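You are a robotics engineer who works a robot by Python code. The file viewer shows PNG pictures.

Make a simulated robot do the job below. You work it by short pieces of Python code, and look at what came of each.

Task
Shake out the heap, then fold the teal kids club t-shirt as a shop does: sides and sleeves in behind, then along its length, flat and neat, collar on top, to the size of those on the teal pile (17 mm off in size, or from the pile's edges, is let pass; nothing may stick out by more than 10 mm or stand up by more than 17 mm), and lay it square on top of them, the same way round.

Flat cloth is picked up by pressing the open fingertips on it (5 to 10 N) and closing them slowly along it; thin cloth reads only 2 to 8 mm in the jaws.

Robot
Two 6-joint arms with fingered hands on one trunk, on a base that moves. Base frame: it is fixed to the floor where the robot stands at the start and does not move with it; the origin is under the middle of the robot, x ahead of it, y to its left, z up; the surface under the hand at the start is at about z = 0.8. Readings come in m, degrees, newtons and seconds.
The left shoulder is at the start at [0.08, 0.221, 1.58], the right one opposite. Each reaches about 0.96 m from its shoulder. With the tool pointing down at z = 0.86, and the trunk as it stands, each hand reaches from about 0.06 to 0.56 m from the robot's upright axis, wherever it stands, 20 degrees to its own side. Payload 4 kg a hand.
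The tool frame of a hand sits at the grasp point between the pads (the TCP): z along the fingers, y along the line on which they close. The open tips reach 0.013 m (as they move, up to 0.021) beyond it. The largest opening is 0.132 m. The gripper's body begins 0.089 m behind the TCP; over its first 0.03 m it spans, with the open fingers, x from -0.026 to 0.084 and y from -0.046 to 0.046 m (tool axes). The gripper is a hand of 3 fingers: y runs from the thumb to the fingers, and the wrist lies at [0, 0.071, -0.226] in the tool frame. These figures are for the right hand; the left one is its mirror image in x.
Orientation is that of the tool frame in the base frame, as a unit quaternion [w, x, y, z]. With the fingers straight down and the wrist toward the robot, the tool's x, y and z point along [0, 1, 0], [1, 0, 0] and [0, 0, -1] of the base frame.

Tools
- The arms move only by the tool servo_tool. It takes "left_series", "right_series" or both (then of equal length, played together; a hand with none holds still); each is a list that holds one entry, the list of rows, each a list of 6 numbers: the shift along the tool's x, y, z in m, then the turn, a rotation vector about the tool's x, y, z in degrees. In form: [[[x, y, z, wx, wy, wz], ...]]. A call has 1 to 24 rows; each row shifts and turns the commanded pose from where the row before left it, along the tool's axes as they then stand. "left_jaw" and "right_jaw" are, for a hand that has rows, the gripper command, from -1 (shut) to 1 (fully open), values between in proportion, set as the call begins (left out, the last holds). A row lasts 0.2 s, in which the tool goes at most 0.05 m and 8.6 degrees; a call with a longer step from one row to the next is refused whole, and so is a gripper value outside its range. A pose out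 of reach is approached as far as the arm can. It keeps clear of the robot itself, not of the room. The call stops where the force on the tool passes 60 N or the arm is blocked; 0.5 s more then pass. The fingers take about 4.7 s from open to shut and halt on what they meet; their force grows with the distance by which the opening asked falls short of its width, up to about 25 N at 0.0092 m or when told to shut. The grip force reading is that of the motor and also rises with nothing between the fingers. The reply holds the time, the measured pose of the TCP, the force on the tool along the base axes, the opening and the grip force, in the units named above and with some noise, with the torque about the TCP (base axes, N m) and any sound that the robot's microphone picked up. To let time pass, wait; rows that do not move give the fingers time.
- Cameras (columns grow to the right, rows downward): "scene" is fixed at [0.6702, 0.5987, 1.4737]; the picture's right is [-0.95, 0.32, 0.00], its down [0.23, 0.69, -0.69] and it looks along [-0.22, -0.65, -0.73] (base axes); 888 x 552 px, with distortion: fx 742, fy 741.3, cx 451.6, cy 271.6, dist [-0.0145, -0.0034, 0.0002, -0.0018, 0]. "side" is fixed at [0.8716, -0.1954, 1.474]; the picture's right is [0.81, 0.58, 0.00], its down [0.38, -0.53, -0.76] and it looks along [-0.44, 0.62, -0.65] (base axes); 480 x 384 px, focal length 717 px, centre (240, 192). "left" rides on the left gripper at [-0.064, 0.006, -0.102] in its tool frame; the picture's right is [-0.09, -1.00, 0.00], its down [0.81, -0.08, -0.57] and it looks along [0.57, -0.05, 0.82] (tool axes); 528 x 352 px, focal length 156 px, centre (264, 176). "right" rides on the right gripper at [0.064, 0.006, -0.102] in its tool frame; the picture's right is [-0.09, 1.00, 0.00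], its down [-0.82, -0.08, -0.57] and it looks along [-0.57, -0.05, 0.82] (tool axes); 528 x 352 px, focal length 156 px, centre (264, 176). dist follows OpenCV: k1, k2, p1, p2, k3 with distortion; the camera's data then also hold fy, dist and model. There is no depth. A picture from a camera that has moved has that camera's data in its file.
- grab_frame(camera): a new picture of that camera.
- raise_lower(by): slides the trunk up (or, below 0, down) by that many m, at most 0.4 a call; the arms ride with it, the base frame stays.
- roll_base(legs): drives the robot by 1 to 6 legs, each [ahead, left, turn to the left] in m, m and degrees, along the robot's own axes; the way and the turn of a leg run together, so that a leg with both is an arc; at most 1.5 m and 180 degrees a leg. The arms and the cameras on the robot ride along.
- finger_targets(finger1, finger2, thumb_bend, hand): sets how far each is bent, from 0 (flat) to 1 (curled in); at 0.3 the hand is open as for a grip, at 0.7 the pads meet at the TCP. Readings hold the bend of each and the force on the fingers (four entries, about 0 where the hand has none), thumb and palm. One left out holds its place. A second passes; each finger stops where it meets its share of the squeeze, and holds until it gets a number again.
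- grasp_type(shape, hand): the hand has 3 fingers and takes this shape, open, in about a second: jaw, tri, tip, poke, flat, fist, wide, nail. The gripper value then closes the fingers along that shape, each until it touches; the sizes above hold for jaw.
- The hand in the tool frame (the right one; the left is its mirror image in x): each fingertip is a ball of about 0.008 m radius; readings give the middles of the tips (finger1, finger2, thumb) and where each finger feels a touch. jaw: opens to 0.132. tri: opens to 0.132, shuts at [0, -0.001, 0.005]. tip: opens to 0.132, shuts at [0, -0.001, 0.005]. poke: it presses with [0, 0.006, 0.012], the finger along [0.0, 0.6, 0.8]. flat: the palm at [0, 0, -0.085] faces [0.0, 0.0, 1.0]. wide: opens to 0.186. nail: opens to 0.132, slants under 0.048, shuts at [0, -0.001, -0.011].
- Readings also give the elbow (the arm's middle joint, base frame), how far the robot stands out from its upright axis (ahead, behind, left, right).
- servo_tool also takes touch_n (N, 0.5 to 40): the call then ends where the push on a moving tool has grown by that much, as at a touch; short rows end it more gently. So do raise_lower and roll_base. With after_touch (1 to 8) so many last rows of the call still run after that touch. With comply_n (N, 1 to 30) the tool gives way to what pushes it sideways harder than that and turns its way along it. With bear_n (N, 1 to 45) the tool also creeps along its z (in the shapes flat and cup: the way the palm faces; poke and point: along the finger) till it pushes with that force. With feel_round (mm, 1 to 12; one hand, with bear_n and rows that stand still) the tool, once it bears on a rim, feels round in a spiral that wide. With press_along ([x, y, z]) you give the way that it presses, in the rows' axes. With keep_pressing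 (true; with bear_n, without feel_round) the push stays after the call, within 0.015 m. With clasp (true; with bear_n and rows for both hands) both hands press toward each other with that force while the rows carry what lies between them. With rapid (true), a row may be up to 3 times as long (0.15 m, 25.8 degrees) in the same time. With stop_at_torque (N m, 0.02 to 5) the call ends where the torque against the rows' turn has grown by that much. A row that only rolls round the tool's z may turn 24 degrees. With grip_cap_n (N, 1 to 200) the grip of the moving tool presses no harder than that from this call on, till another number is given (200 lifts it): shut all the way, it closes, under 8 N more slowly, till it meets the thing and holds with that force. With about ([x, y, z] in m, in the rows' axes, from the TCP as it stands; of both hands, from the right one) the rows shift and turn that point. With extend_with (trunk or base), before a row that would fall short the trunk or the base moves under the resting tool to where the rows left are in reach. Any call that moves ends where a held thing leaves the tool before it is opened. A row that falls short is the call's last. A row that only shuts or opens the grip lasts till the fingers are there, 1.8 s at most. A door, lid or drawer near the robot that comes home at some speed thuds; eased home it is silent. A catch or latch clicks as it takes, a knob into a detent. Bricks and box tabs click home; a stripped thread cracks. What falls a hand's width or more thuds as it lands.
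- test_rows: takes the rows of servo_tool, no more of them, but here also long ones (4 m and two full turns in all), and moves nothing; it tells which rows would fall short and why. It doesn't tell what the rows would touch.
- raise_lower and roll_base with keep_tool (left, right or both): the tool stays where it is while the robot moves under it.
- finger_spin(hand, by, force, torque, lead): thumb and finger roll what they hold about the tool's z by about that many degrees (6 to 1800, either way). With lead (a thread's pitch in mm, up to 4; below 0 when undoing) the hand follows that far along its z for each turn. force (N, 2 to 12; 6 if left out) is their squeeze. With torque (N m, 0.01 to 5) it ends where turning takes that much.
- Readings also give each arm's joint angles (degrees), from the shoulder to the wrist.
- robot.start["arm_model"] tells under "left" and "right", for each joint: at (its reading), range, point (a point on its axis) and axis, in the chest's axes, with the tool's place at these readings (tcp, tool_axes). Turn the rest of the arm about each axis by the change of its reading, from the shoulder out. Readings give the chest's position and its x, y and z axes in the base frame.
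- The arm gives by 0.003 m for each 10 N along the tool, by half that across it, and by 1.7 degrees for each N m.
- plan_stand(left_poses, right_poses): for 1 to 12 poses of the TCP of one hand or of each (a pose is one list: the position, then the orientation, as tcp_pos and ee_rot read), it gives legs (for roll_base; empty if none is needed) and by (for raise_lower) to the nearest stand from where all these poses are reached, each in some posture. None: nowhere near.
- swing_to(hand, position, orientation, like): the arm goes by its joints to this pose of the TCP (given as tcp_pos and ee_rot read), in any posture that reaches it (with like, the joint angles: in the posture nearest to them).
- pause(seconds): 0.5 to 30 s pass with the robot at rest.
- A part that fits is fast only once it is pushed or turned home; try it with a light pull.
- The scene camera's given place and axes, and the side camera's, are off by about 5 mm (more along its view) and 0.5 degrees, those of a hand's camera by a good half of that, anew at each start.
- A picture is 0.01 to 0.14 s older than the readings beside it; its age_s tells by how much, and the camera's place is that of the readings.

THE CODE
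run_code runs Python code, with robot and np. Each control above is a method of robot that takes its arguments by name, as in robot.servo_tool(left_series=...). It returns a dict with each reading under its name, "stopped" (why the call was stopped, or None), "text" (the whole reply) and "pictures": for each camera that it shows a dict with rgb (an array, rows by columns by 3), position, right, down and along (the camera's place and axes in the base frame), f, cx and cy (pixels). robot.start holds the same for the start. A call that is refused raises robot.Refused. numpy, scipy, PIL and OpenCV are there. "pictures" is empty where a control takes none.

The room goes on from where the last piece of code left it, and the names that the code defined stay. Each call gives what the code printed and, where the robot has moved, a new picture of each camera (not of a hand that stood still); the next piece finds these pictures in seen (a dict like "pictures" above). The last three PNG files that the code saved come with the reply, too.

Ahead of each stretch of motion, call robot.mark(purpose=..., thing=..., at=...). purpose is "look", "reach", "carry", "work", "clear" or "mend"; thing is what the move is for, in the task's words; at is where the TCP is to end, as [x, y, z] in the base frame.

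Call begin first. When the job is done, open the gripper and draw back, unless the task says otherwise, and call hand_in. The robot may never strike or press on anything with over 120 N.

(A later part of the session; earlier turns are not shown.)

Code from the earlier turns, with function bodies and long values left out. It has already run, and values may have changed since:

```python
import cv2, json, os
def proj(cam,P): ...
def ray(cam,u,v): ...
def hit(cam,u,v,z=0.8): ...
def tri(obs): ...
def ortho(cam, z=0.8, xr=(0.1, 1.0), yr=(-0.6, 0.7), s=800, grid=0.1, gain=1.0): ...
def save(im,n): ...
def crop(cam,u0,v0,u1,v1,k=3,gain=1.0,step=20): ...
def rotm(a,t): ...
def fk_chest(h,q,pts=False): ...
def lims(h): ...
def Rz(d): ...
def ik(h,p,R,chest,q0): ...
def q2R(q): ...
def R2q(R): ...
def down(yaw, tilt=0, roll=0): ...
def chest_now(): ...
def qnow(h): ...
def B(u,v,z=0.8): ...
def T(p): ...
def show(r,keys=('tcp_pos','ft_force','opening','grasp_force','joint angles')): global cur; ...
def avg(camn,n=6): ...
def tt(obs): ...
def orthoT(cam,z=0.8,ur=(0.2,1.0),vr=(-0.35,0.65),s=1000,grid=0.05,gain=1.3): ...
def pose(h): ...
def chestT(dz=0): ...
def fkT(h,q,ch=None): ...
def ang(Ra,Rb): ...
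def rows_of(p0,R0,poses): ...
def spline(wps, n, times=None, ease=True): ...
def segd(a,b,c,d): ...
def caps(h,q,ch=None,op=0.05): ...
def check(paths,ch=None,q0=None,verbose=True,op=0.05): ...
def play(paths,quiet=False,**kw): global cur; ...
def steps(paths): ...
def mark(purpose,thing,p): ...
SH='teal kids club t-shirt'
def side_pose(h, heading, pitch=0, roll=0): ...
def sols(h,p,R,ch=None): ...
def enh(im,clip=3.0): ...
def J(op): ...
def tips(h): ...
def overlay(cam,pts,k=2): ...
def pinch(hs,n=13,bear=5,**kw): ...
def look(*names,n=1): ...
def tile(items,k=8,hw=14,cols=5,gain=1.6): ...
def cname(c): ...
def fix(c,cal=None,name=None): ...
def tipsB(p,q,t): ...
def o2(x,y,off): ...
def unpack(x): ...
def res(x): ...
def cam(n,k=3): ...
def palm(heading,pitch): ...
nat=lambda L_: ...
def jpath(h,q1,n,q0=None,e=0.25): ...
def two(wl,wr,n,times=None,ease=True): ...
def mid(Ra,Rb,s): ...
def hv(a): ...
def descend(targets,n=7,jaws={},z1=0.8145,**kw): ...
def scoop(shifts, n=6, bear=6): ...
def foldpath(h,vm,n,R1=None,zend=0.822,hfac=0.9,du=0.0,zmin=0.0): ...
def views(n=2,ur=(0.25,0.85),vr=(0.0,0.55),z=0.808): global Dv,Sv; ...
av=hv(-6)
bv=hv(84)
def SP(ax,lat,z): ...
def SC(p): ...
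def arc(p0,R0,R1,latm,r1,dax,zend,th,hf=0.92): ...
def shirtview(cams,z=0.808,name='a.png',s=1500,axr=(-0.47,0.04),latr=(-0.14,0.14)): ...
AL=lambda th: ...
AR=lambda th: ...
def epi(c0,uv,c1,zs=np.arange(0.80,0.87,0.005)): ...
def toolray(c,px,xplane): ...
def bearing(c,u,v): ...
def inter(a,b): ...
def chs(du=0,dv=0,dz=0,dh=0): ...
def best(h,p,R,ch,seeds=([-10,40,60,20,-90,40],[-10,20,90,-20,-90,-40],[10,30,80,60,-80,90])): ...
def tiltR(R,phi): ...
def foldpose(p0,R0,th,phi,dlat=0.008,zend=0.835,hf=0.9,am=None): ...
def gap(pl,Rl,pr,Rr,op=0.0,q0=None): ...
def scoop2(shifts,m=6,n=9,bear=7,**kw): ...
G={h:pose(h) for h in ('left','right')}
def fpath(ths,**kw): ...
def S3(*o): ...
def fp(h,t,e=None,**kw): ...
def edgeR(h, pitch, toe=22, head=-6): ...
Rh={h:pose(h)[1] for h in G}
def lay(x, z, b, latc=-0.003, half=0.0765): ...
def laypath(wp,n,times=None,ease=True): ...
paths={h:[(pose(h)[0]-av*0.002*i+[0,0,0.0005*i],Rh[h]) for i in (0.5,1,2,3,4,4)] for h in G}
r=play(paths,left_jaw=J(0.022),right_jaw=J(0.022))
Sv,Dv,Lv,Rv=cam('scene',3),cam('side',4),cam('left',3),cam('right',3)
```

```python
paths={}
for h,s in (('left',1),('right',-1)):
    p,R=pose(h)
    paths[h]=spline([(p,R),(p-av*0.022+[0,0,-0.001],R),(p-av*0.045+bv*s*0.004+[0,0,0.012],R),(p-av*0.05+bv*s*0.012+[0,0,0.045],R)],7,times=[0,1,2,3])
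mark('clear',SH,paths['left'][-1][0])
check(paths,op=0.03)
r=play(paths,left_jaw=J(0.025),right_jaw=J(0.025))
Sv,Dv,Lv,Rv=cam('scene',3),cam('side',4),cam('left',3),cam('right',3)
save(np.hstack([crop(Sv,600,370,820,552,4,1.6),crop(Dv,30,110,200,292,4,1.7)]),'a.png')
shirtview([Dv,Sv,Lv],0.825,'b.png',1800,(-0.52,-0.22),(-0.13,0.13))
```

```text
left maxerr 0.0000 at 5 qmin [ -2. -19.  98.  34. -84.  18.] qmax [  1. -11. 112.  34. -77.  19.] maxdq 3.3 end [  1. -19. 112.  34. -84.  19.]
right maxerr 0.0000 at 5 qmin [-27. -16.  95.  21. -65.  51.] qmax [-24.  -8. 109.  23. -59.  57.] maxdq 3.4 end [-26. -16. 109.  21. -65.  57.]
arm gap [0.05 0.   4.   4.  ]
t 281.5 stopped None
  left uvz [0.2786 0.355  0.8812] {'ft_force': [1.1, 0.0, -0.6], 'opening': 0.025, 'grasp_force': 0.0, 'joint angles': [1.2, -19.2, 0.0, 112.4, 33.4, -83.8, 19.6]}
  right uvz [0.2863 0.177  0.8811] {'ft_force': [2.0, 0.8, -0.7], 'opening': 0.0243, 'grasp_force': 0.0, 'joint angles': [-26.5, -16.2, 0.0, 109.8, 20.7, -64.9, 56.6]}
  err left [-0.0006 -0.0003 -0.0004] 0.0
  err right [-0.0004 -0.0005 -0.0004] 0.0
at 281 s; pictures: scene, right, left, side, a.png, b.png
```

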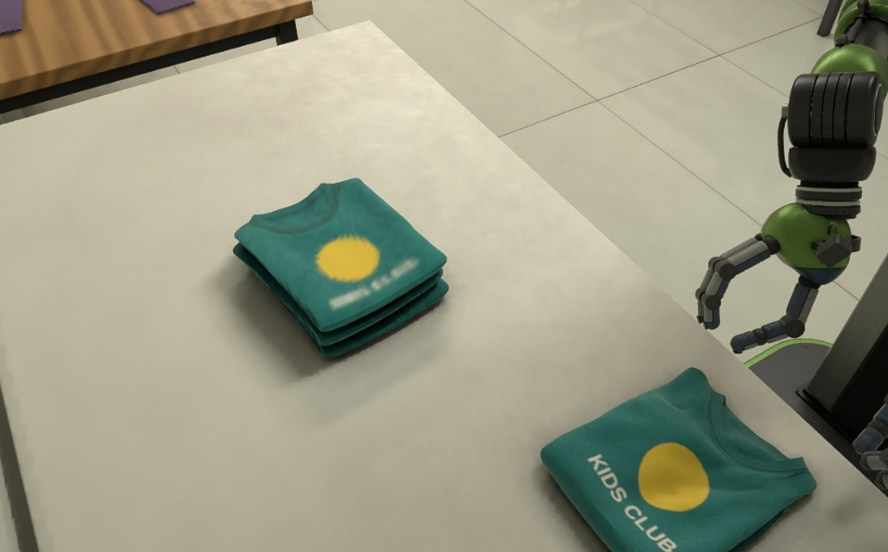

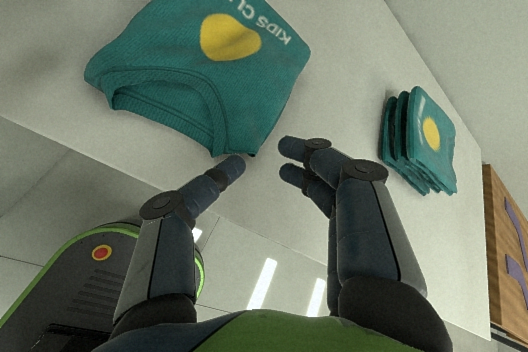

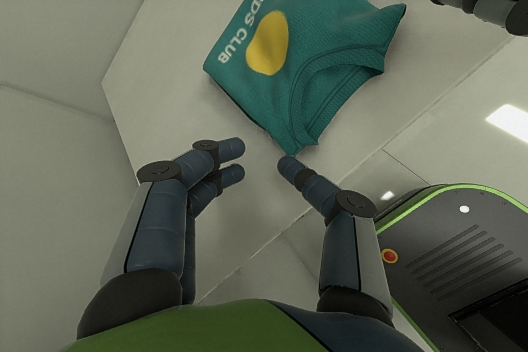

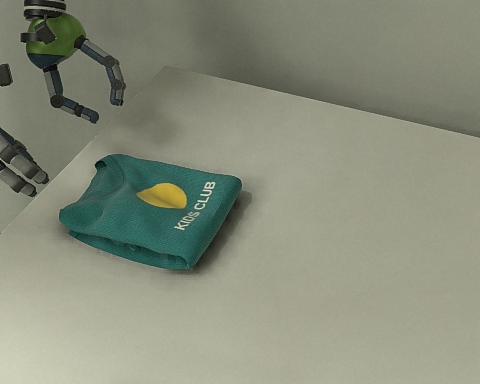

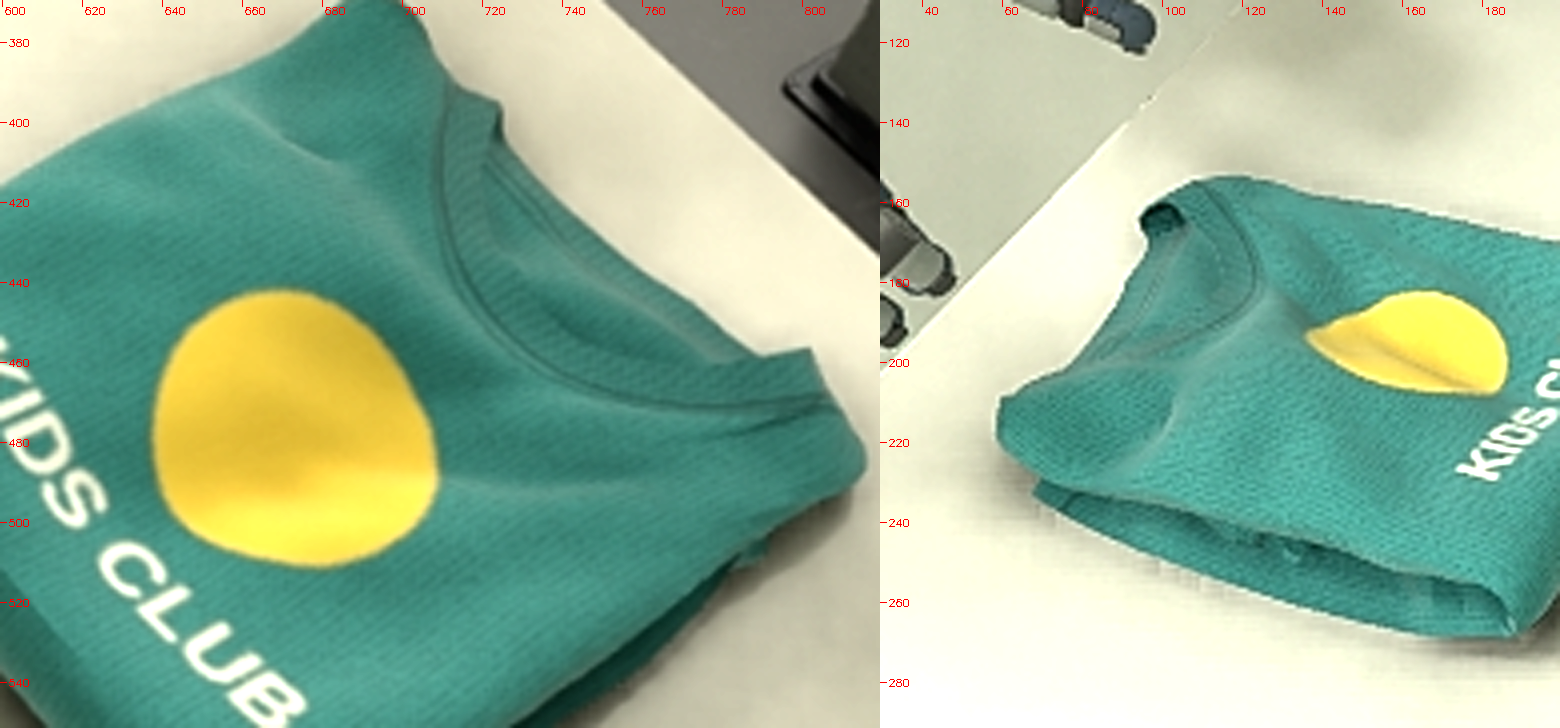

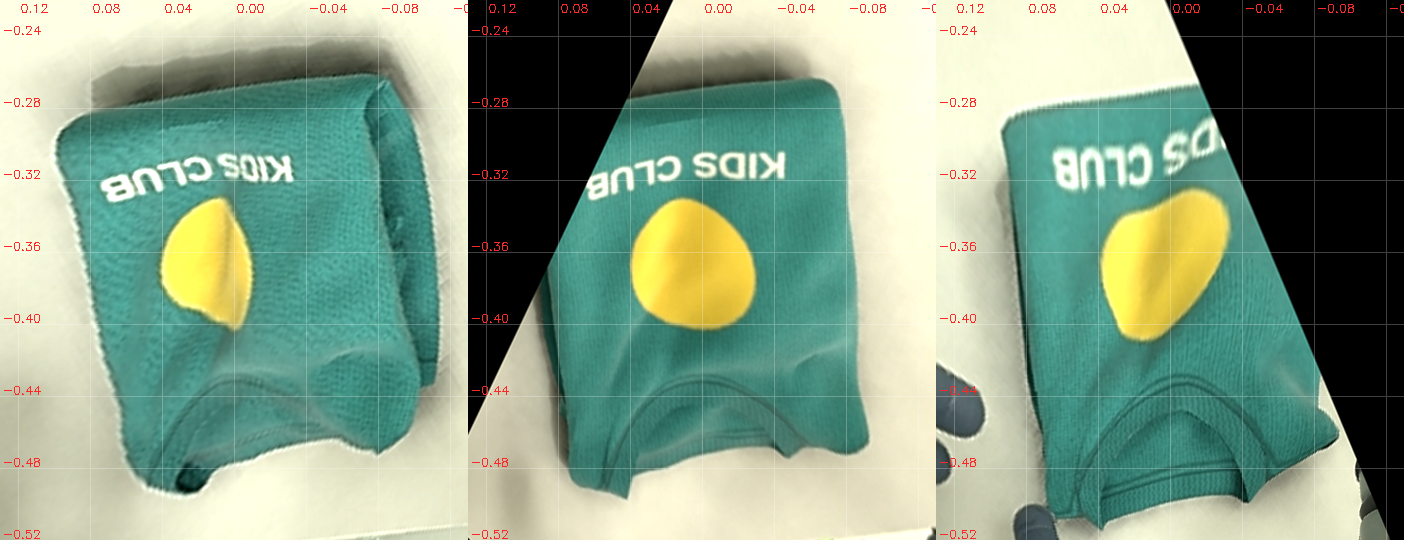

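```python
Sv,Dv,Lv,Rv=cam('scene',6),cam('side',8),cam('left',6),cam('right',6)
save(np.hstack([crop(Sv,530,355,830,552,3,1.6)[:570],crop(Dv,45,110,255,300,3,1.7)]),'a.png')
save(np.vstack([crop(Lv,170,0,440,170,4,2.0),crop(Rv,60,0,330,170,4,1.8)]),'b.png')
```

```text
at 281 s; pictures: a.png, b.png
```

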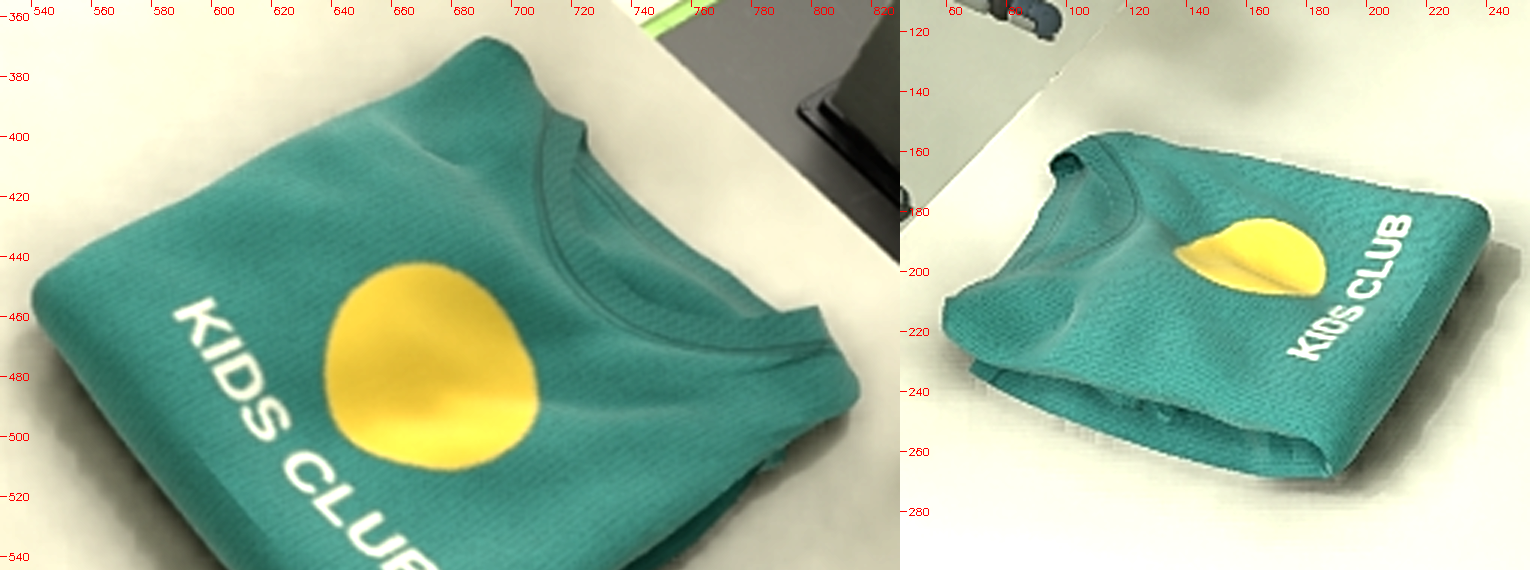

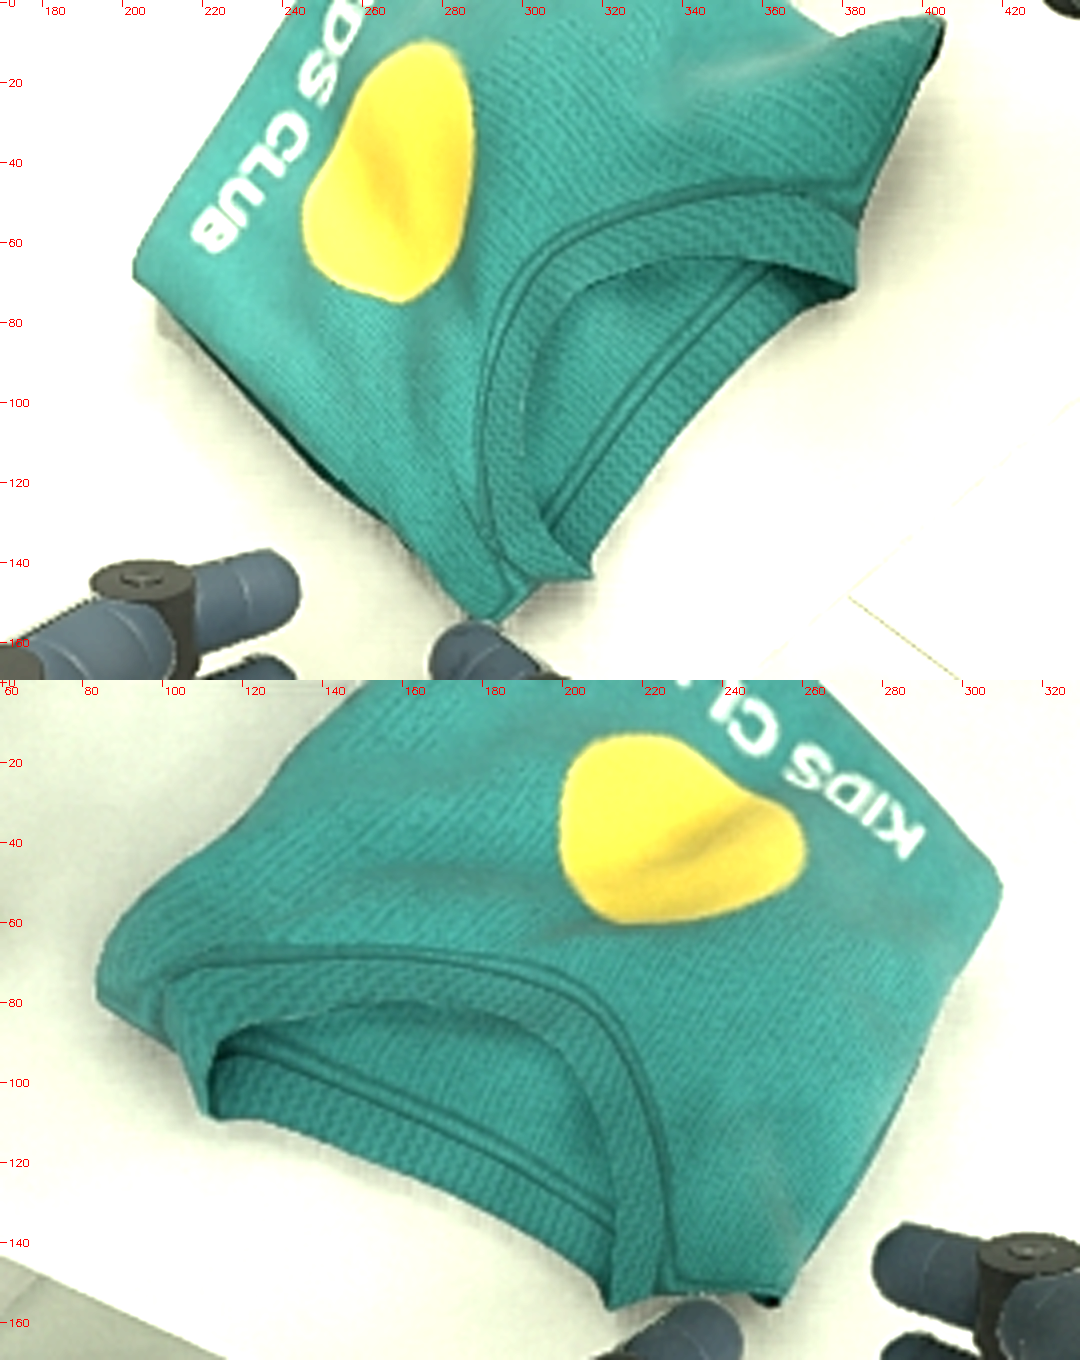

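```python
def T3(*o):
    P,e=tt(o); return P,[round(float(np.linalg.norm(a)),1) for a in e]
pts={'neckL':[(Lv,317,143.5),(Rv,112,108),(Sv,802,457)],
'neckR':[(Lv,383.5,71.5),(Rv,211.5,156.5),(Sv,724,395)],
'shL':[(Lv,293,155),(Rv,84,79),(Sv,816,485)],
'shR':[(Lv,404,5),(Rv,254,154),(Sv,693,367)],
'K':[(Sv,588,458),(Dv,182,229),(Rv,290,38)],
'B':[(Lv,218,57),(Dv,214,182)],
'C':[(Sv,625,511),(Dv,201,211),(Lv,243,28),(Rv,252,11)],
'S':[(Sv,622,500),(Dv,194,214),(Rv,257,19)],
'neck front':[(Lv,314,72),(Rv,186,86)],
'foldR':[(Sv,541,452),(Dv,187,262),(Rv,309,52)],
'foldL':[(Dv,241,184),(Lv,203,66)],
}
for k,o in pts.items(): print(k,*T3(*o))
print('hemR',T(hit(Dv,68,233,0.803)).round(3),'hemL',T(hit(Sv,790,509,0.805)).round(3))
print('fold sil',[T(hit(Dv,*px,0.82)).round(3) for px in [(195,258),(215,228),(237,194)]],[T(hit(Sv,*px,0.82)).round(3) for px in [(550,473),(580,511),(605,543)]])
save(np.hstack([orthoT(c,0.835,(0.25,0.56),(0.12,0.40),1800,0.02,1.6) for c in (Dv,Sv,Rv)]),'a.png')
```

```text
neckL [0.2843 0.306  0.8079] [0.2, 2.1, 1.6]
neckR [0.2936 0.2107 0.8035] [0.9, 0.9, 0.4]
shL [0.295  0.3342 0.8066] [0.7, 0.6, 1.2]
shR [0.3147 0.1752 0.8288] [1.6, 1.6, 1.1]
K [0.4826 0.2069 0.8383] [0.9, 0.1, 0.6]
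B [0.4771 0.3127 0.8334] [0.7, 0.7]
C [0.482  0.2619 0.8257] [2.5, 1.0, 2.0, 2.6]
S [0.4775 0.2529 0.8264] [1.6, 1.4, 1.7]
neck front [0.331  0.2617 0.8372] [0.3, 0.3]
foldR [0.5103 0.1713 0.8249] [2.6, 2.5, 1.7]
foldL [0.5089 0.3365 0.824 ] [0.4, 0.3]
hemR [0.328 0.17  0.803] hemL [0.335 0.339 0.805]
fold sil [array([0.512, 0.183, 0.82 ]), array([0.512, 0.243, 0.82 ]), array([0.511, 0.318, 0.82 ])] [array([0.516, 0.195, 0.82 ]), array([0.515, 0.241, 0.82 ]), array([0.514, 0.277, 0.82 ])]
at 281 s; pictures: a.png
```

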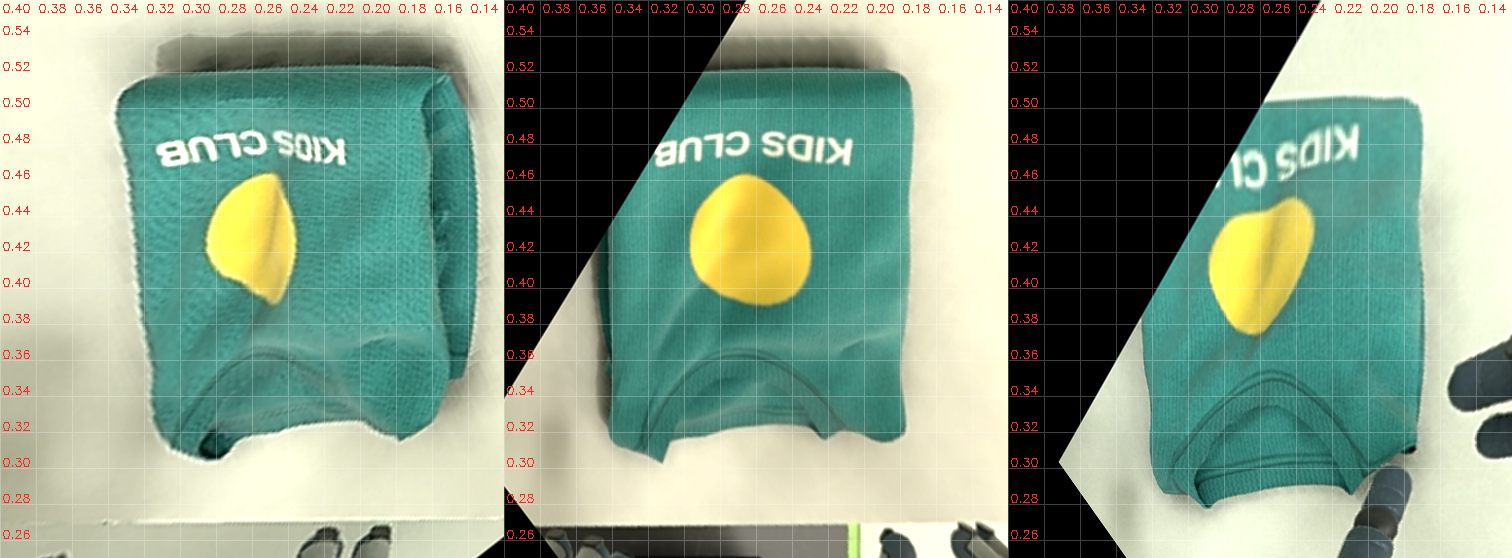

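```python
def mask_yellow(c): 
    a=c['rgb'].astype(int); return ((a[...,0]>a[...,2]+50)&(a[...,0]>90)&(a[...,1]>a[...,2]+35))
def contour(c,near):
    m=mask_yellow(c).astype(np.uint8); cs_,_=cv2.findContours(cv2.resize(m.astype(np.float32),None,fx=4,fy=4,interpolation=cv2.INTER_LINEAR).__gt__(0.5).astype(np.uint8),cv2.RETR_EXTERNAL,cv2.CHAIN_APPROX_NONE)
    k=min(cs_,key=lambda k:np.linalg.norm(k[:,0].mean(0)/4-near) if len(k)>80 else 1e9); return (k[:,0]+0.5)/4-0.5
cons={'S':contour(Sv,(672,477)),'D':contour(Dv,(165,196)),'L':contour(Lv,(268,42)),'R':contour(Rv,(228,37))}
cams={'S':Sv,'D':Dv,'L':Lv,'R':Rv}
from scipy.spatial import cKDTree
trees={k:cKDTree(v) for k,v in cons.items()}
for px in cons['S'][::len(cons['S'])//14]:
    zs=np.arange(0.81,0.86,0.0005); P=np.array([hit(Sv,*px,z) for z in zs])
    e=sum(trees[k].query(proj(cams[k],P))[0]**2 for k in 'DLR'); i=np.argmin(e); print(T(P[i]).round(3),round(float(np.sqrt(e[i]/3)),1))
print('seam',T3((Lv,300,66),(Rv,192,75),(Sv,722,459)))
for d in [(95,233),(120,237),(145,244),(170,252)]:
    # right top crease seen by side; must lie on the scene/right silhouettes
    zs=np.arange(0.81,0.85,0.004); P=np.array([hit(Dv,*d,z) for z in zs]); print(d,[(round(z,3),round(T(p)[1],3)) for z,p in zip(zs,P)][3:9], 'u',T(P[5])[0].round(3))
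```

```text
[0.411 0.234 0.841] 0.2
[0.427 0.232 0.84 ] 0.8
[0.442 0.237 0.836] 1.0
[0.451 0.246 0.831] 0.6
[0.456 0.257 0.824] 0.5
[0.456 0.271 0.823] 0.7
[0.448 0.282 0.825] 0.4
[0.437 0.29  0.824] 0.6
[0.422 0.294 0.824] 0.7
[0.406 0.292 0.826] 1.4
[0.39  0.279 0.818] 0.9
[0.386 0.266 0.822] 0.7
[0.389 0.254 0.83 ] 0.6
[0.397 0.242 0.837] 0.6
[0.41  0.234 0.841] 0.2
seam (array([0.3586, 0.2662, 0.8219]), [8.6, 4.9, 5.5])
(95, 233) [(np.float64(0.822), np.float64(0.169)), (np.float64(0.826), np.float64(0.165)), (np.float64(0.83), np.float64(0.162)), (np.float64(0.834), np.float64(0.159)), (np.float64(0.838), np.float64(0.155)), (np.float64(0.842), np.float64(0.152))] u 0.379
(120, 237) [(np.float64(0.822), np.float64(0.176)), (np.float64(0.826), np.float64(0.172)), (np.float64(0.83), np.float64(0.169)), (np.float64(0.834), np.float64(0.165)), (np.float64(0.838), np.float64(0.162)), (np.float64(0.842), np.float64(0.159))] u 0.412
(145, 244) [(np.float64(0.822), np.float64(0.178)), (np.float64(0.826), np.float64(0.174)), (np.float64(0.83), np.float64(0.171)), (np.float64(0.834), np.float64(0.167)), (np.float64(0.838), np.float64(0.164)), (np.float64(0.842), np.float64(0.161))] u 0.448
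(170, 252) [(np.float64(0.822), np.float64(0.178)), (np.float64(0.826), np.float64(0.175)), (np.float64(0.83), np.float64(0.171)), (np.float64(0.834), np.float64(0.168)), (np.float64(0.838), np.float64(0.165)), (np.float64(0.842), np.float64(0.161))] u 0.483
at 281 s; pictures: none, as the robot has not moved
```

```python
F=np.array([0.555,-0.058,0]); pa=hv(-81.5); pb=hv(8.5)
def chest_at(u,v,z,hd): return np.array([u,v,z])+0.005*hv(hd),Rz(hd)
def pairR(h,head,toe,pitch):
    # head: direction from the hands toward the fold; toe: extra heading of that hand; pitched about the packet's lateral axis
    return rotm(hv(head+90),np.radians(pitch))@palm(head+toe,0)
def evalstand(ch,poses,op=0.02):
    worst=0; g=1; Qs=[]
    q={'left':np.array([-20,0,100,-40,-70,-20.]),'right':np.array([-20,20,70,-50,-80,-60.])}
    for P in poses:
        for h in q:
            c=[ik(h,*P[h],ch,s) for s in ([q[h]] if Qs else [q[h],q[h]*[1,1,1,-1,1,-1],np.array([0,10,80,0,-70,0.])])]
            q[h],e=min(c,key=lambda a:round(a[1],3)); worst=max(worst,e)
        A,B_=caps('left',q['left'],ch,op),caps('right',q['right'],ch,op)
        g=min(g,min(segd(a,b,c,d)-r-s for (a,b,r) in A for (c,d,s) in B_)); Qs.append({h:q[h].round() for h in q})
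    return worst,g,Qs
def placeposes(tl,tr):
    out=[]
    for along,z,pitch in [(0.158,0.885,30),(0.10,0.96,50),(0.02,1.05,75)]:
        out.append({h:(F+along*pa+s*0.058*pb+[0,0,z],pairR(h,98.5,t,pitch)) for h,s,t in (('left',-1,tl),('right',1,tr))})
    return out
res=[]
for tl,tr in [(-45,0),(-30,15),(-45,15),(-60,0)]:
    PP=placeposes(tl,tr)
    for u,v,hd,z in [(0.1,-0.34,0,1.45),(0.15,-0.34,0,1.45),(0.15,-0.34,0,1.55),(0.1,-0.3,15,1.45),(0.15,-0.3,15,1.55),(0.15,-0.25,25,1.5)]:
        e,g,Qs=evalstand(chest_at(u,v,z,hd),PP); print(tl,tr,(u,v,hd,z),'err %.3f gap %.3f'%(e,g),Qs[0]['left'],Qs[0]['right'],Qs[-1]['left'],Qs[-1]['right'])
```

```text
-45 0 (0.1, -0.34, 0, 1.45) err 0.007 gap 0.037 [-49. -12. 100. -33. -79. 116.] [-22.  23.  63.  20. -82. -78.] [ 13. -31. 147.  32. -81.  68.] [ -49.   54.   45.  -21. -115.  -56.]
-45 0 (0.15, -0.34, 0, 1.45) err 0.037 gap 0.037 [-57. -16. 103. -34. -83. 123.] [-25.  14.  75.  19. -85. -75.] [ 22. -42. 147.  40. -76.  54.] [ -52.   52.   47.  -20. -115.  -56.]
-45 0 (0.15, -0.34, 0, 1.55) err 0.000 gap 0.037 [-57. -12.  82. -36. -69. 133.] [-25.  20.  50.  21. -66. -82.] [ 19. -43. 135.  39. -65.  49.] [ -53.   44.   48.  -19. -110.  -50.]
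-45 0 (0.1, -0.3, 15, 1.45) err 0.061 gap 0.012 [-63.   0.  87. -33. -78. 115.] [ -2.  10.  82.  20. -89. -82.] [-19. -21. 140.  21. -78.  84.] [ -33.   30.   84.  -23. -115.  -65.]
-45 0 (0.15, -0.3, 15, 1.55) err 0.025 gap 0.037 [-69.   0.  70. -36. -67. 130.] [ -4.   6.  70.  21. -73. -85.] [-21. -33. 131.  24. -57.  76.] [ -37.   25.   79.  -20. -115.  -55.]
-45 0 (0.15, -0.25, 25, 1.5) err 0.062 gap 0.003 [-78.   8.  70. -35. -73. 125.] [ 16.  -4.  90.  20. -86. -91.] [-43. -24. 133.  12. -65.  93.] [ -24.    8.  108.  -22. -115.  -62.]
-30 15 (0.1, -0.34, 0, 1.45) err 0.007 gap 0.026 [-45.  -4.  95. -27. -90. 120.] [-22.  36.  40.  21. -84. -92.] [  10.  -19.  146.   28. -100.   86.] [ -46.   70.   12.  -13. -106.  -60.]
-30 15 (0.15, -0.34, 0, 1.45) err 0.025 gap 0.017 [-52.  -9. 100. -27. -93. 126.] [-24.  25.  59.  21. -91. -87.] [  14.  -26.  147.   31. -100.   81.] [ -49.   65.   22.  -12. -115.  -60.]
-30 15 (0.15, -0.34, 0, 1.55) err 0.006 gap 0.027 [-52.  -5.  80. -28. -78. 134.] [-24.  41.  12.  24. -61. -99.] [ 13. -35. 137.  29. -80.  72.] [-49.  62.  12. -11. -99. -55.]
-30 15 (0.1, -0.3, 15, 1.45) err 0.046 gap -0.017 [-60.   8.  81. -27. -88. 120.] [ -2.  20.  67.  20. -96. -93.] [-19. -10. 138.  21. -98.  97.] [ -31.   73.    2.  -14. -110.  -63.]
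-30 15 (0.15, -0.3, 15, 1.55) err 0.035 gap 0.032 [-65.   7.  65. -28. -75. 133.] [ -4.  17.  54.  21. -80. -97.] [-20. -25. 131.  21. -77.  90.] [ -33.   39.   52.  -12. -115.  -64.]
-30 15 (0.15, -0.25, 25, 1.5) err 0.089 gap -0.022 [-75.  16.  63. -28. -81. 130.] [  15.    5.   79.   19.  -95. -101.] [-40. -14. 132.  15. -85. 102.] [ -19.   12.  100.  -14. -115.  -71.]
-45 15 (0.1, -0.34, 0, 1.45) err 0.007 gap 0.059 [-49. -12. 100. -33. -79. 116.] [-22.  36.  40.  21. -84. -92.] [ 13. -31. 147.  32. -81.  68.] [ -46.   70.   12.  -13. -106.  -60.]
-45 15 (0.15, -0.34, 0, 1.45) err 0.020 gap 0.062 [-57. -16. 103. -34. -83. 123.] [-24.  25.  59.  21. -91. -87.] [ 22. -42. 147.  40. -76.  54.] [ -49.   65.   22.  -12. -115.  -60.]
-45 15 (0.15, -0.34, 0, 1.55) err 0.006 gap 0.060 [-57. -12.  82. -36. -69. 133.] [-24.  41.  12.  24. -61. -99.] [ 19. -43. 135.  39. -65.  49.] [-49.  62.  12. -11. -99. -55.]
-45 15 (0.1, -0.3, 15, 1.45) err 0.046 gap 0.021 [-63.   0.  87. -33. -78. 115.] [ -2.  20.  67.  20. -96. -93.] [-19. -21. 140.  21. -78.  84.] [ -31.   73.    2.  -14. -110.  -63.]
-45 15 (0.15, -0.3, 15, 1.55) err 0.035 gap 0.064 [-69.   0.  70. -36. -67. 130.] [ -4.  17.  54.  21. -80. -97.] [-21. -33. 131.  24. -57.  76.] [ -33.   39.   52.  -12. -115.  -64.]
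-45 15 (0.15, -0.25, 25, 1.5) err 0.089 gap 0.009 [-78.   8.  70. -35. -73. 125.] [  15.    5.   79.   19.  -95. -101.] [-43. -24. 133.  12. -65.  93.] [ -19.   12.  100.  -14. -115.  -71.]
-60 0 (0.1, -0.34, 0, 1.45) err 0.007 gap 0.066 [-51. -19. 102. -39. -65. 113.] [-22.  23.  63.  20. -82. -78.] [ 20. -40. 143.  45. -65.  43.] [ -49.   54.   45.  -21. -115.  -56.]
-60 0 (0.15, -0.34, 0, 1.45) err 0.037 gap 0.066 [-61. -23. 105. -41. -71. 122.] [-25.  14.  75.  19. -85. -75.] [ 31. -50. 146.  52. -70.  30.] [ -52.   52.   47.  -20. -115.  -56.]
-60 0 (0.15, -0.34, 0, 1.55) err 0.000 gap 0.066 [-61. -17.  82. -47. -59. 134.] [-25.  20.  50.  21. -66. -82.] [ 32. -47. 128.  58. -61.  16.] [ -53.   44.   48.  -19. -110.  -50.]
-60 0 (0.1, -0.3, 15, 1.45) err 0.061 gap 0.036 [-64.  -7.  91. -38. -65. 110.] [ -2.  10.  82.  20. -89. -82.] [-18. -30. 138.  27. -57.  67.] [ -33.   30.   84.  -23. -115.  -65.]
-60 0 (0.15, -0.3, 15, 1.55) err 0.025 gap 0.064 [-71.  -6.  72. -46. -57. 129.] [ -4.   6.  70.  21. -73. -85.] [-19. -39. 126.  37. -37.  53.] [ -37.   25.   79.  -20. -115.  -55.]
-60 0 (0.15, -0.25, 25, 1.5) err 0.062 gap 0.042 [-80.   0.  75. -42. -62. 121.] [ 16.  -4.  90.  20. -86. -91.] [-44. -31. 130.  13. -43.  82.] [ -24.    8.  108.  -22. -115.  -62.]
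at 281 s; pictures: none, as the robot has not moved
```

```python
mark('work',SH,(0.48,0.21,0.86))
r=robot.grasp_type(shape='flat',hand='right'); show(r); print(r['right_fingertips'],r['right_bend'])
Sv,Dv,Rv,Lv=cam('scene',2),cam('side',2),cam('right',2),cam('left',2)
save(np.hstack([crop(Sv,660,170,888,400,3,1.6),cv2.resize(crop(Rv,0,0,528,352,2,1.6,40),None,fx=690/704,fy=690/704)]),'a.png')
```

```text
t 282.4 stopped None
  left uvz [0.2788 0.355  0.881 ] {'ft_force': [0.7, -0.1, -0.6], 'opening': 0.025, 'grasp_force': 0.1, 'joint angles': [1.2, -19.2, 0.0, 112.4, 33.4, -83.7, 19.6]}
  right uvz [0.2865 0.1771 0.881 ] {'ft_force': [2.2, 0.5, -0.3], 'opening': 0.0, 'grasp_force': 0.0, 'joint angles': [-26.6, -16.2, 0.0, 109.8, 20.6, -64.9, 56.6]}
[[0.0122, 0.022, 0.0162], [-0.0111, 0.0213, 0.0167], [0.0002, 0.0199, 0.0031]] [0.57, 0.58, 0.1]
at 282 s; pictures: scene, right, side, a.png
```

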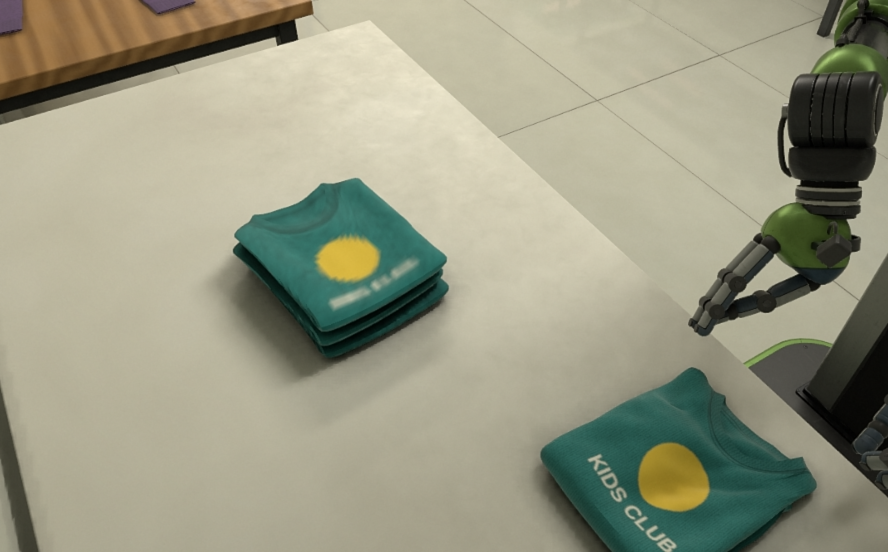

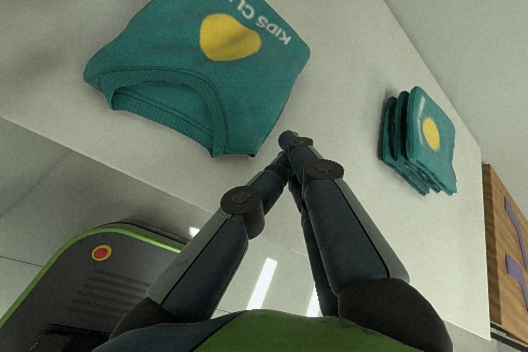

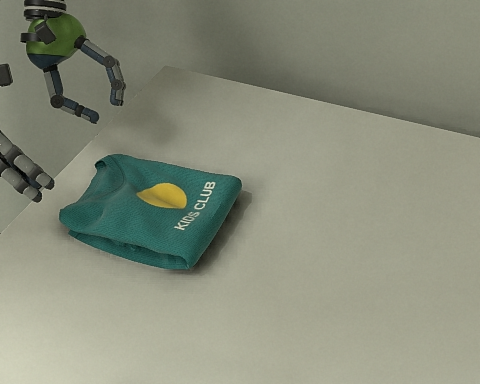

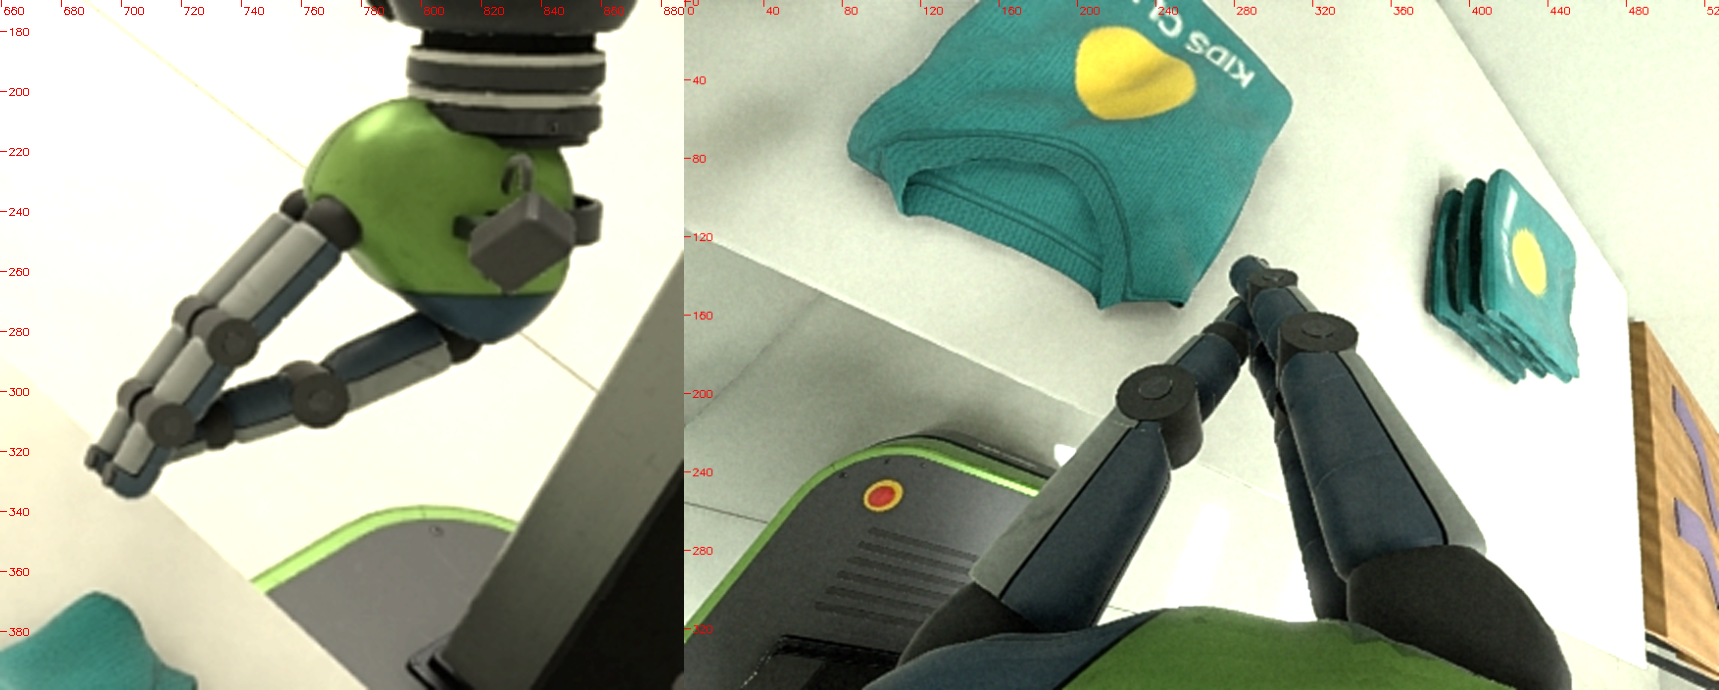

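```python
p,R=pose('right')
def toolpt(c,px,x):
    o=R.T@(T(c['position'])-p); d=R.T@(T(hit(c,*px,0.5))-T(c['position'])); return (o+d*(x-o[0])/d[0]).round(4)
for n_,px,x in [('thumb base',(812,283),0),('thumb k1',(766,302),0.009),('thumb k2',(732,313),0.005),('finger tip',(703,327),0.012),('heel',(822,283),0),('band',(858,243),0)]: print(n_,toolpt(Sv,px,x))
print('k1 by hand cam',toolpt(Rv,(240,196),0.010))
for c,pxs in ((Rv,[(5,119),(100,160),(175,194)]),(Lv,[(380,149),(450,96),(215,283)]),(Sv,[(760,378),(600,230),(860,470)])):
    print([T(hit(c,*px,0.7995)).round(4)[:2] for px in pxs])
```

```text
thumb base [ 0.     -0.0352 -0.0894]
thumb k1 [ 0.009  -0.0098 -0.0449]
thumb k2 [ 0.005   0.0066 -0.0147]
finger tip [0.012  0.0217 0.0148]
heel [ 0.     -0.0428 -0.0958]
band [-0.    -0.041 -0.148]
k1 by hand cam [ 0.01   -0.0077 -0.0442]
[array([0.2379, 0.3506]), array([0.2403, 0.2886]), array([0.2413, 0.221 ])]
[array([0.2378, 0.2691]), array([0.2343, 0.2016]), array([0.2415, 0.535 ])]
[array([0.2396, 0.2135]), array([ 0.2409, -0.066 ]), array([0.2381, 0.346 ])]
at 282 s; pictures: none, as the robot has not moved
```

```python
RA=palm(3,29); A=np.array([0.468,0.190,0.812])
p0,R0=pose('right')
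ps=spline([(p0,R0),(np.array([0.39,0.186,0.885]),mid(R0,RA,0.65)),(A+[-0.008,0,0.055],RA),(A+[0,0,0.032],RA)],9,times=[0,2,3.3,4])
steps({'right':ps}); check({'right':ps+[(A,RA)]},op=0.02)
mark('work',SH,A)
r=play({'right':ps},quiet=True)
r=play({'right':[(A+[0,0,d],RA) for d in (0.027,0.022,0.017,0.012,0.008,0.004,0.001,-0.002,-0.005)]},touch_n=12)
Dp=cam('side',3); save(crop(Dp,30,110,270,300,4,1.7),'a.png')
```

```text
right 9 max step 0.0363 9.31
right maxerr 0.0000 at 4 qmin [-26. -13.  64.  -9. -73.  24.] qmax [-25.  13. 108.  18. -58.  54.] maxdq 8.0 end [-25.  13.  64.  -9. -58.  25.]
arm gap [0.066 2.    4.    4.   ]
Traceback (most recent call last):
  File "code148", line 6, in <module>
    r=play({'right':ps},quiet=True)
  File "code9", line 76, in play
    r=robot.servo_tool(**{h+'_series':[R[h]] for h in R},**kw)
Refused: row 4 steps farther than a row can; nothing moved
at 282 s; pictures: scene, side
```

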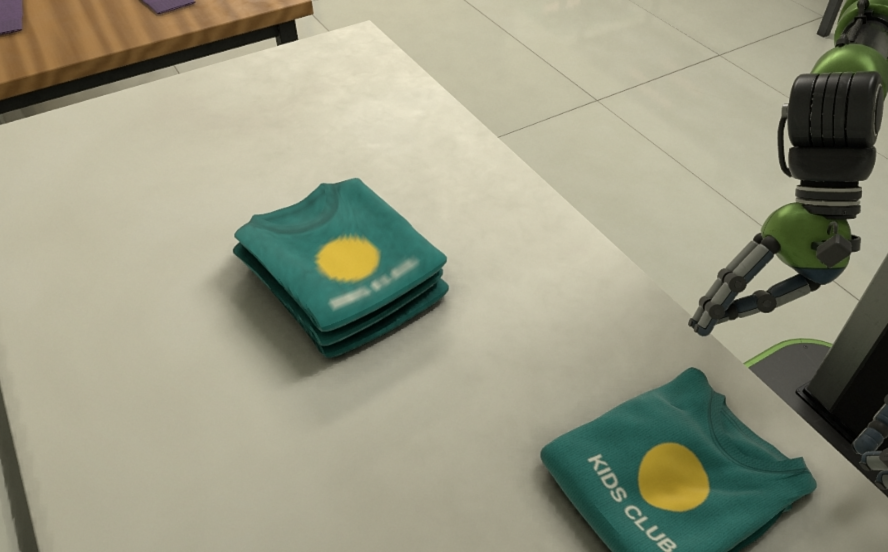

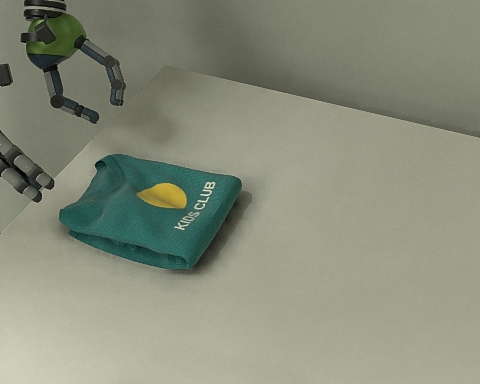

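```python
ps=spline([(p0,R0),(np.array([0.39,0.186,0.885]),mid(R0,RA,0.65)),(A+[-0.008,0,0.055],RA),(A+[0,0,0.032],RA)],11,times=[0,2,3.3,4])
steps({'right':ps})
mark('work',SH,A)
r=play({'right':ps},quiet=True)
r=play({'right':[(A+[0,0,d],RA) for d in (0.027,0.022,0.017,0.012,0.008,0.004,0.001,-0.002,-0.005)]},touch_n=12)
Dp=cam('side',3); save(crop(Dp,30,110,270,300,4,1.7),'a.png')
```

```text
right 11 max step 0.0309 7.79
  err right [0.0005 0.0006 0.0005] 0.3
t 287.9 stopped None
  left uvz [0.2789 0.3553 0.8809] {'ft_force': [1.1, 0.0, -0.8], 'opening': 0.025, 'grasp_force': 0.2, 'joint angles': [1.2, -19.3, 0.0, 112.5, 33.4, -83.7, 19.6]}
  right uvz [0.468  0.1902 0.8072] {'ft_force': [2.3, 0.8, 1.5], 'opening': 0.0, 'grasp_force': 0.1, 'joint angles': [-25.0, 12.7, 0.0, 64.2, -9.3, -57.7, 25.6]}
  err right [-0.      0.0002  0.0002] 0.2
at 288 s; pictures: scene, right, side, a.png
```

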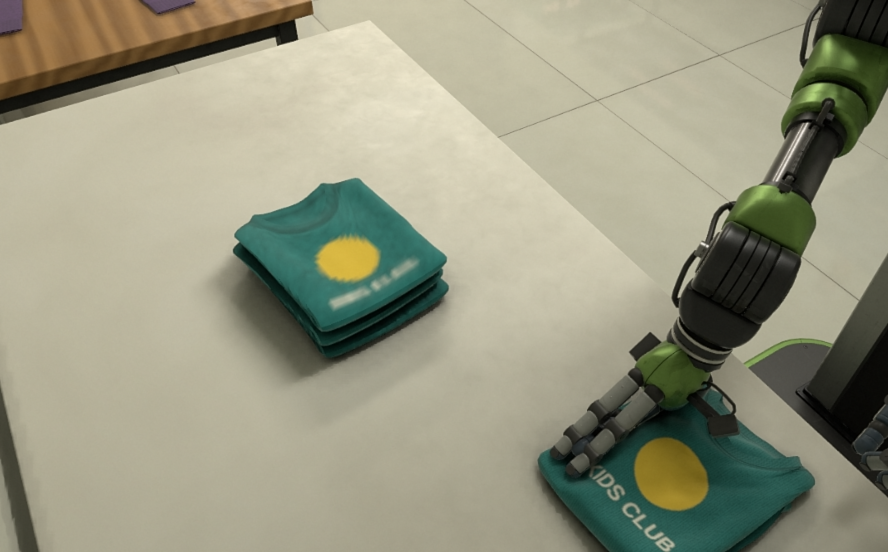

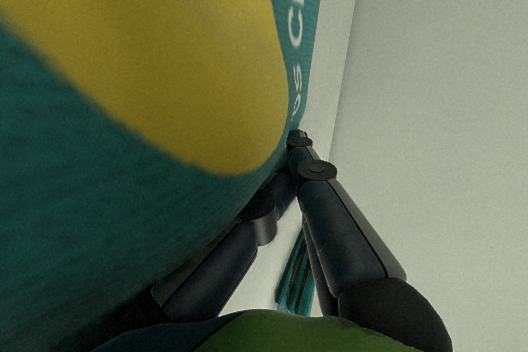

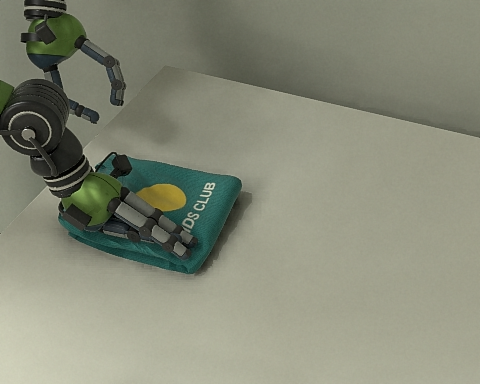

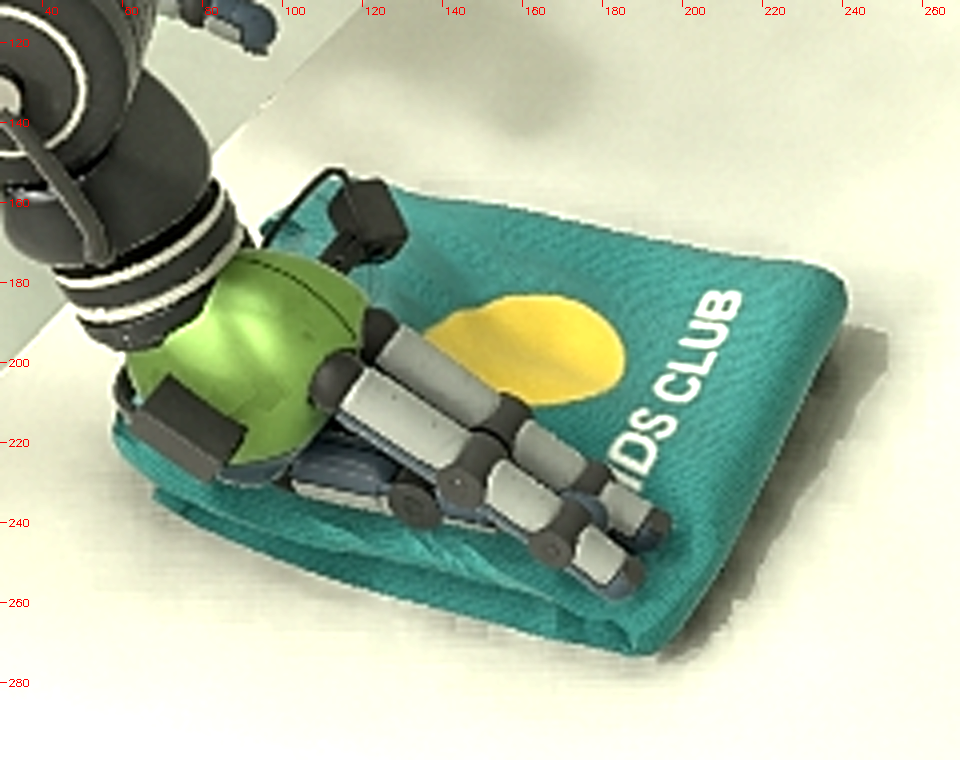

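```python
p0,_=pose('right')
r=play({'right':[(p0-[0,0,d],RA) for d in (0.002,0.004,0.0055,0.007)]},touch_n=9)
RB=palm(20,29); Bp=np.array([0.462,0.232,0.803])
p0,R0=pose('right')
ps=spline([(p0,R0),(p0+[0,0.003,0.038],RA),(Bp+[0,0,0.055],RB)],6,times=[0,1.5,3])
check({'right':ps+[(Bp,RB)]},op=0.02)
r=play({'right':ps})
Dp=cam('side',4); Sp=cam('scene',3); save(np.hstack([crop(Dv,50,130,260,290,4,1.7),crop(Dp,50,130,260,290,4,1.7)]),'a.png')
```

```text
t 289.3 stopped None
  left uvz [0.2791 0.3557 0.8814] {'ft_force': [0.9, 0.0, -0.3], 'opening': 0.025, 'grasp_force': 0.1, 'joint angles': [1.2, -19.2, 0.0, 112.4, 33.4, -83.8, 19.5]}
  right uvz [0.4685 0.1903 0.8025] {'ft_force': [2.1, 0.7, 8.3], 'opening': 0.0, 'grasp_force': 0.1, 'joint angles': [-24.7, 13.1, 0.0, 62.8, -8.9, -56.3, 25.4]}
  err right [0.0005 0.0001 0.0023] 0.4
right maxerr 0.0000 at 3 qmin [-25.  11.  61.  -9. -65.   4.] qmax [-24.  14.  74.  -1. -54.  25.] maxdq 13.3 end [-24.  14.  61.  -2. -54.   5.]
arm gap [0.082 5.    5.    4.   ]
t 291.7 stopped None
  left uvz [0.2795 0.3557 0.8815] {'ft_force': [0.9, 0.2, -0.2], 'opening': 0.025, 'grasp_force': 0.0, 'joint angles': [1.2, -19.2, 0.0, 112.5, 33.4, -83.8, 19.6]}
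  right uvz [0.4614 0.2324 0.8553] {'ft_force': [2.8, 0.3, -0.4], 'opening': 0.0, 'grasp_force': 0.1, 'joint angles': [-24.2, 10.5, 0.0, 75.4, -1.8, -64.8, 4.7]}
  err right [-0.0006  0.0004 -0.0027] 0.2
at 292 s; pictures: scene, right, side, a.png
```

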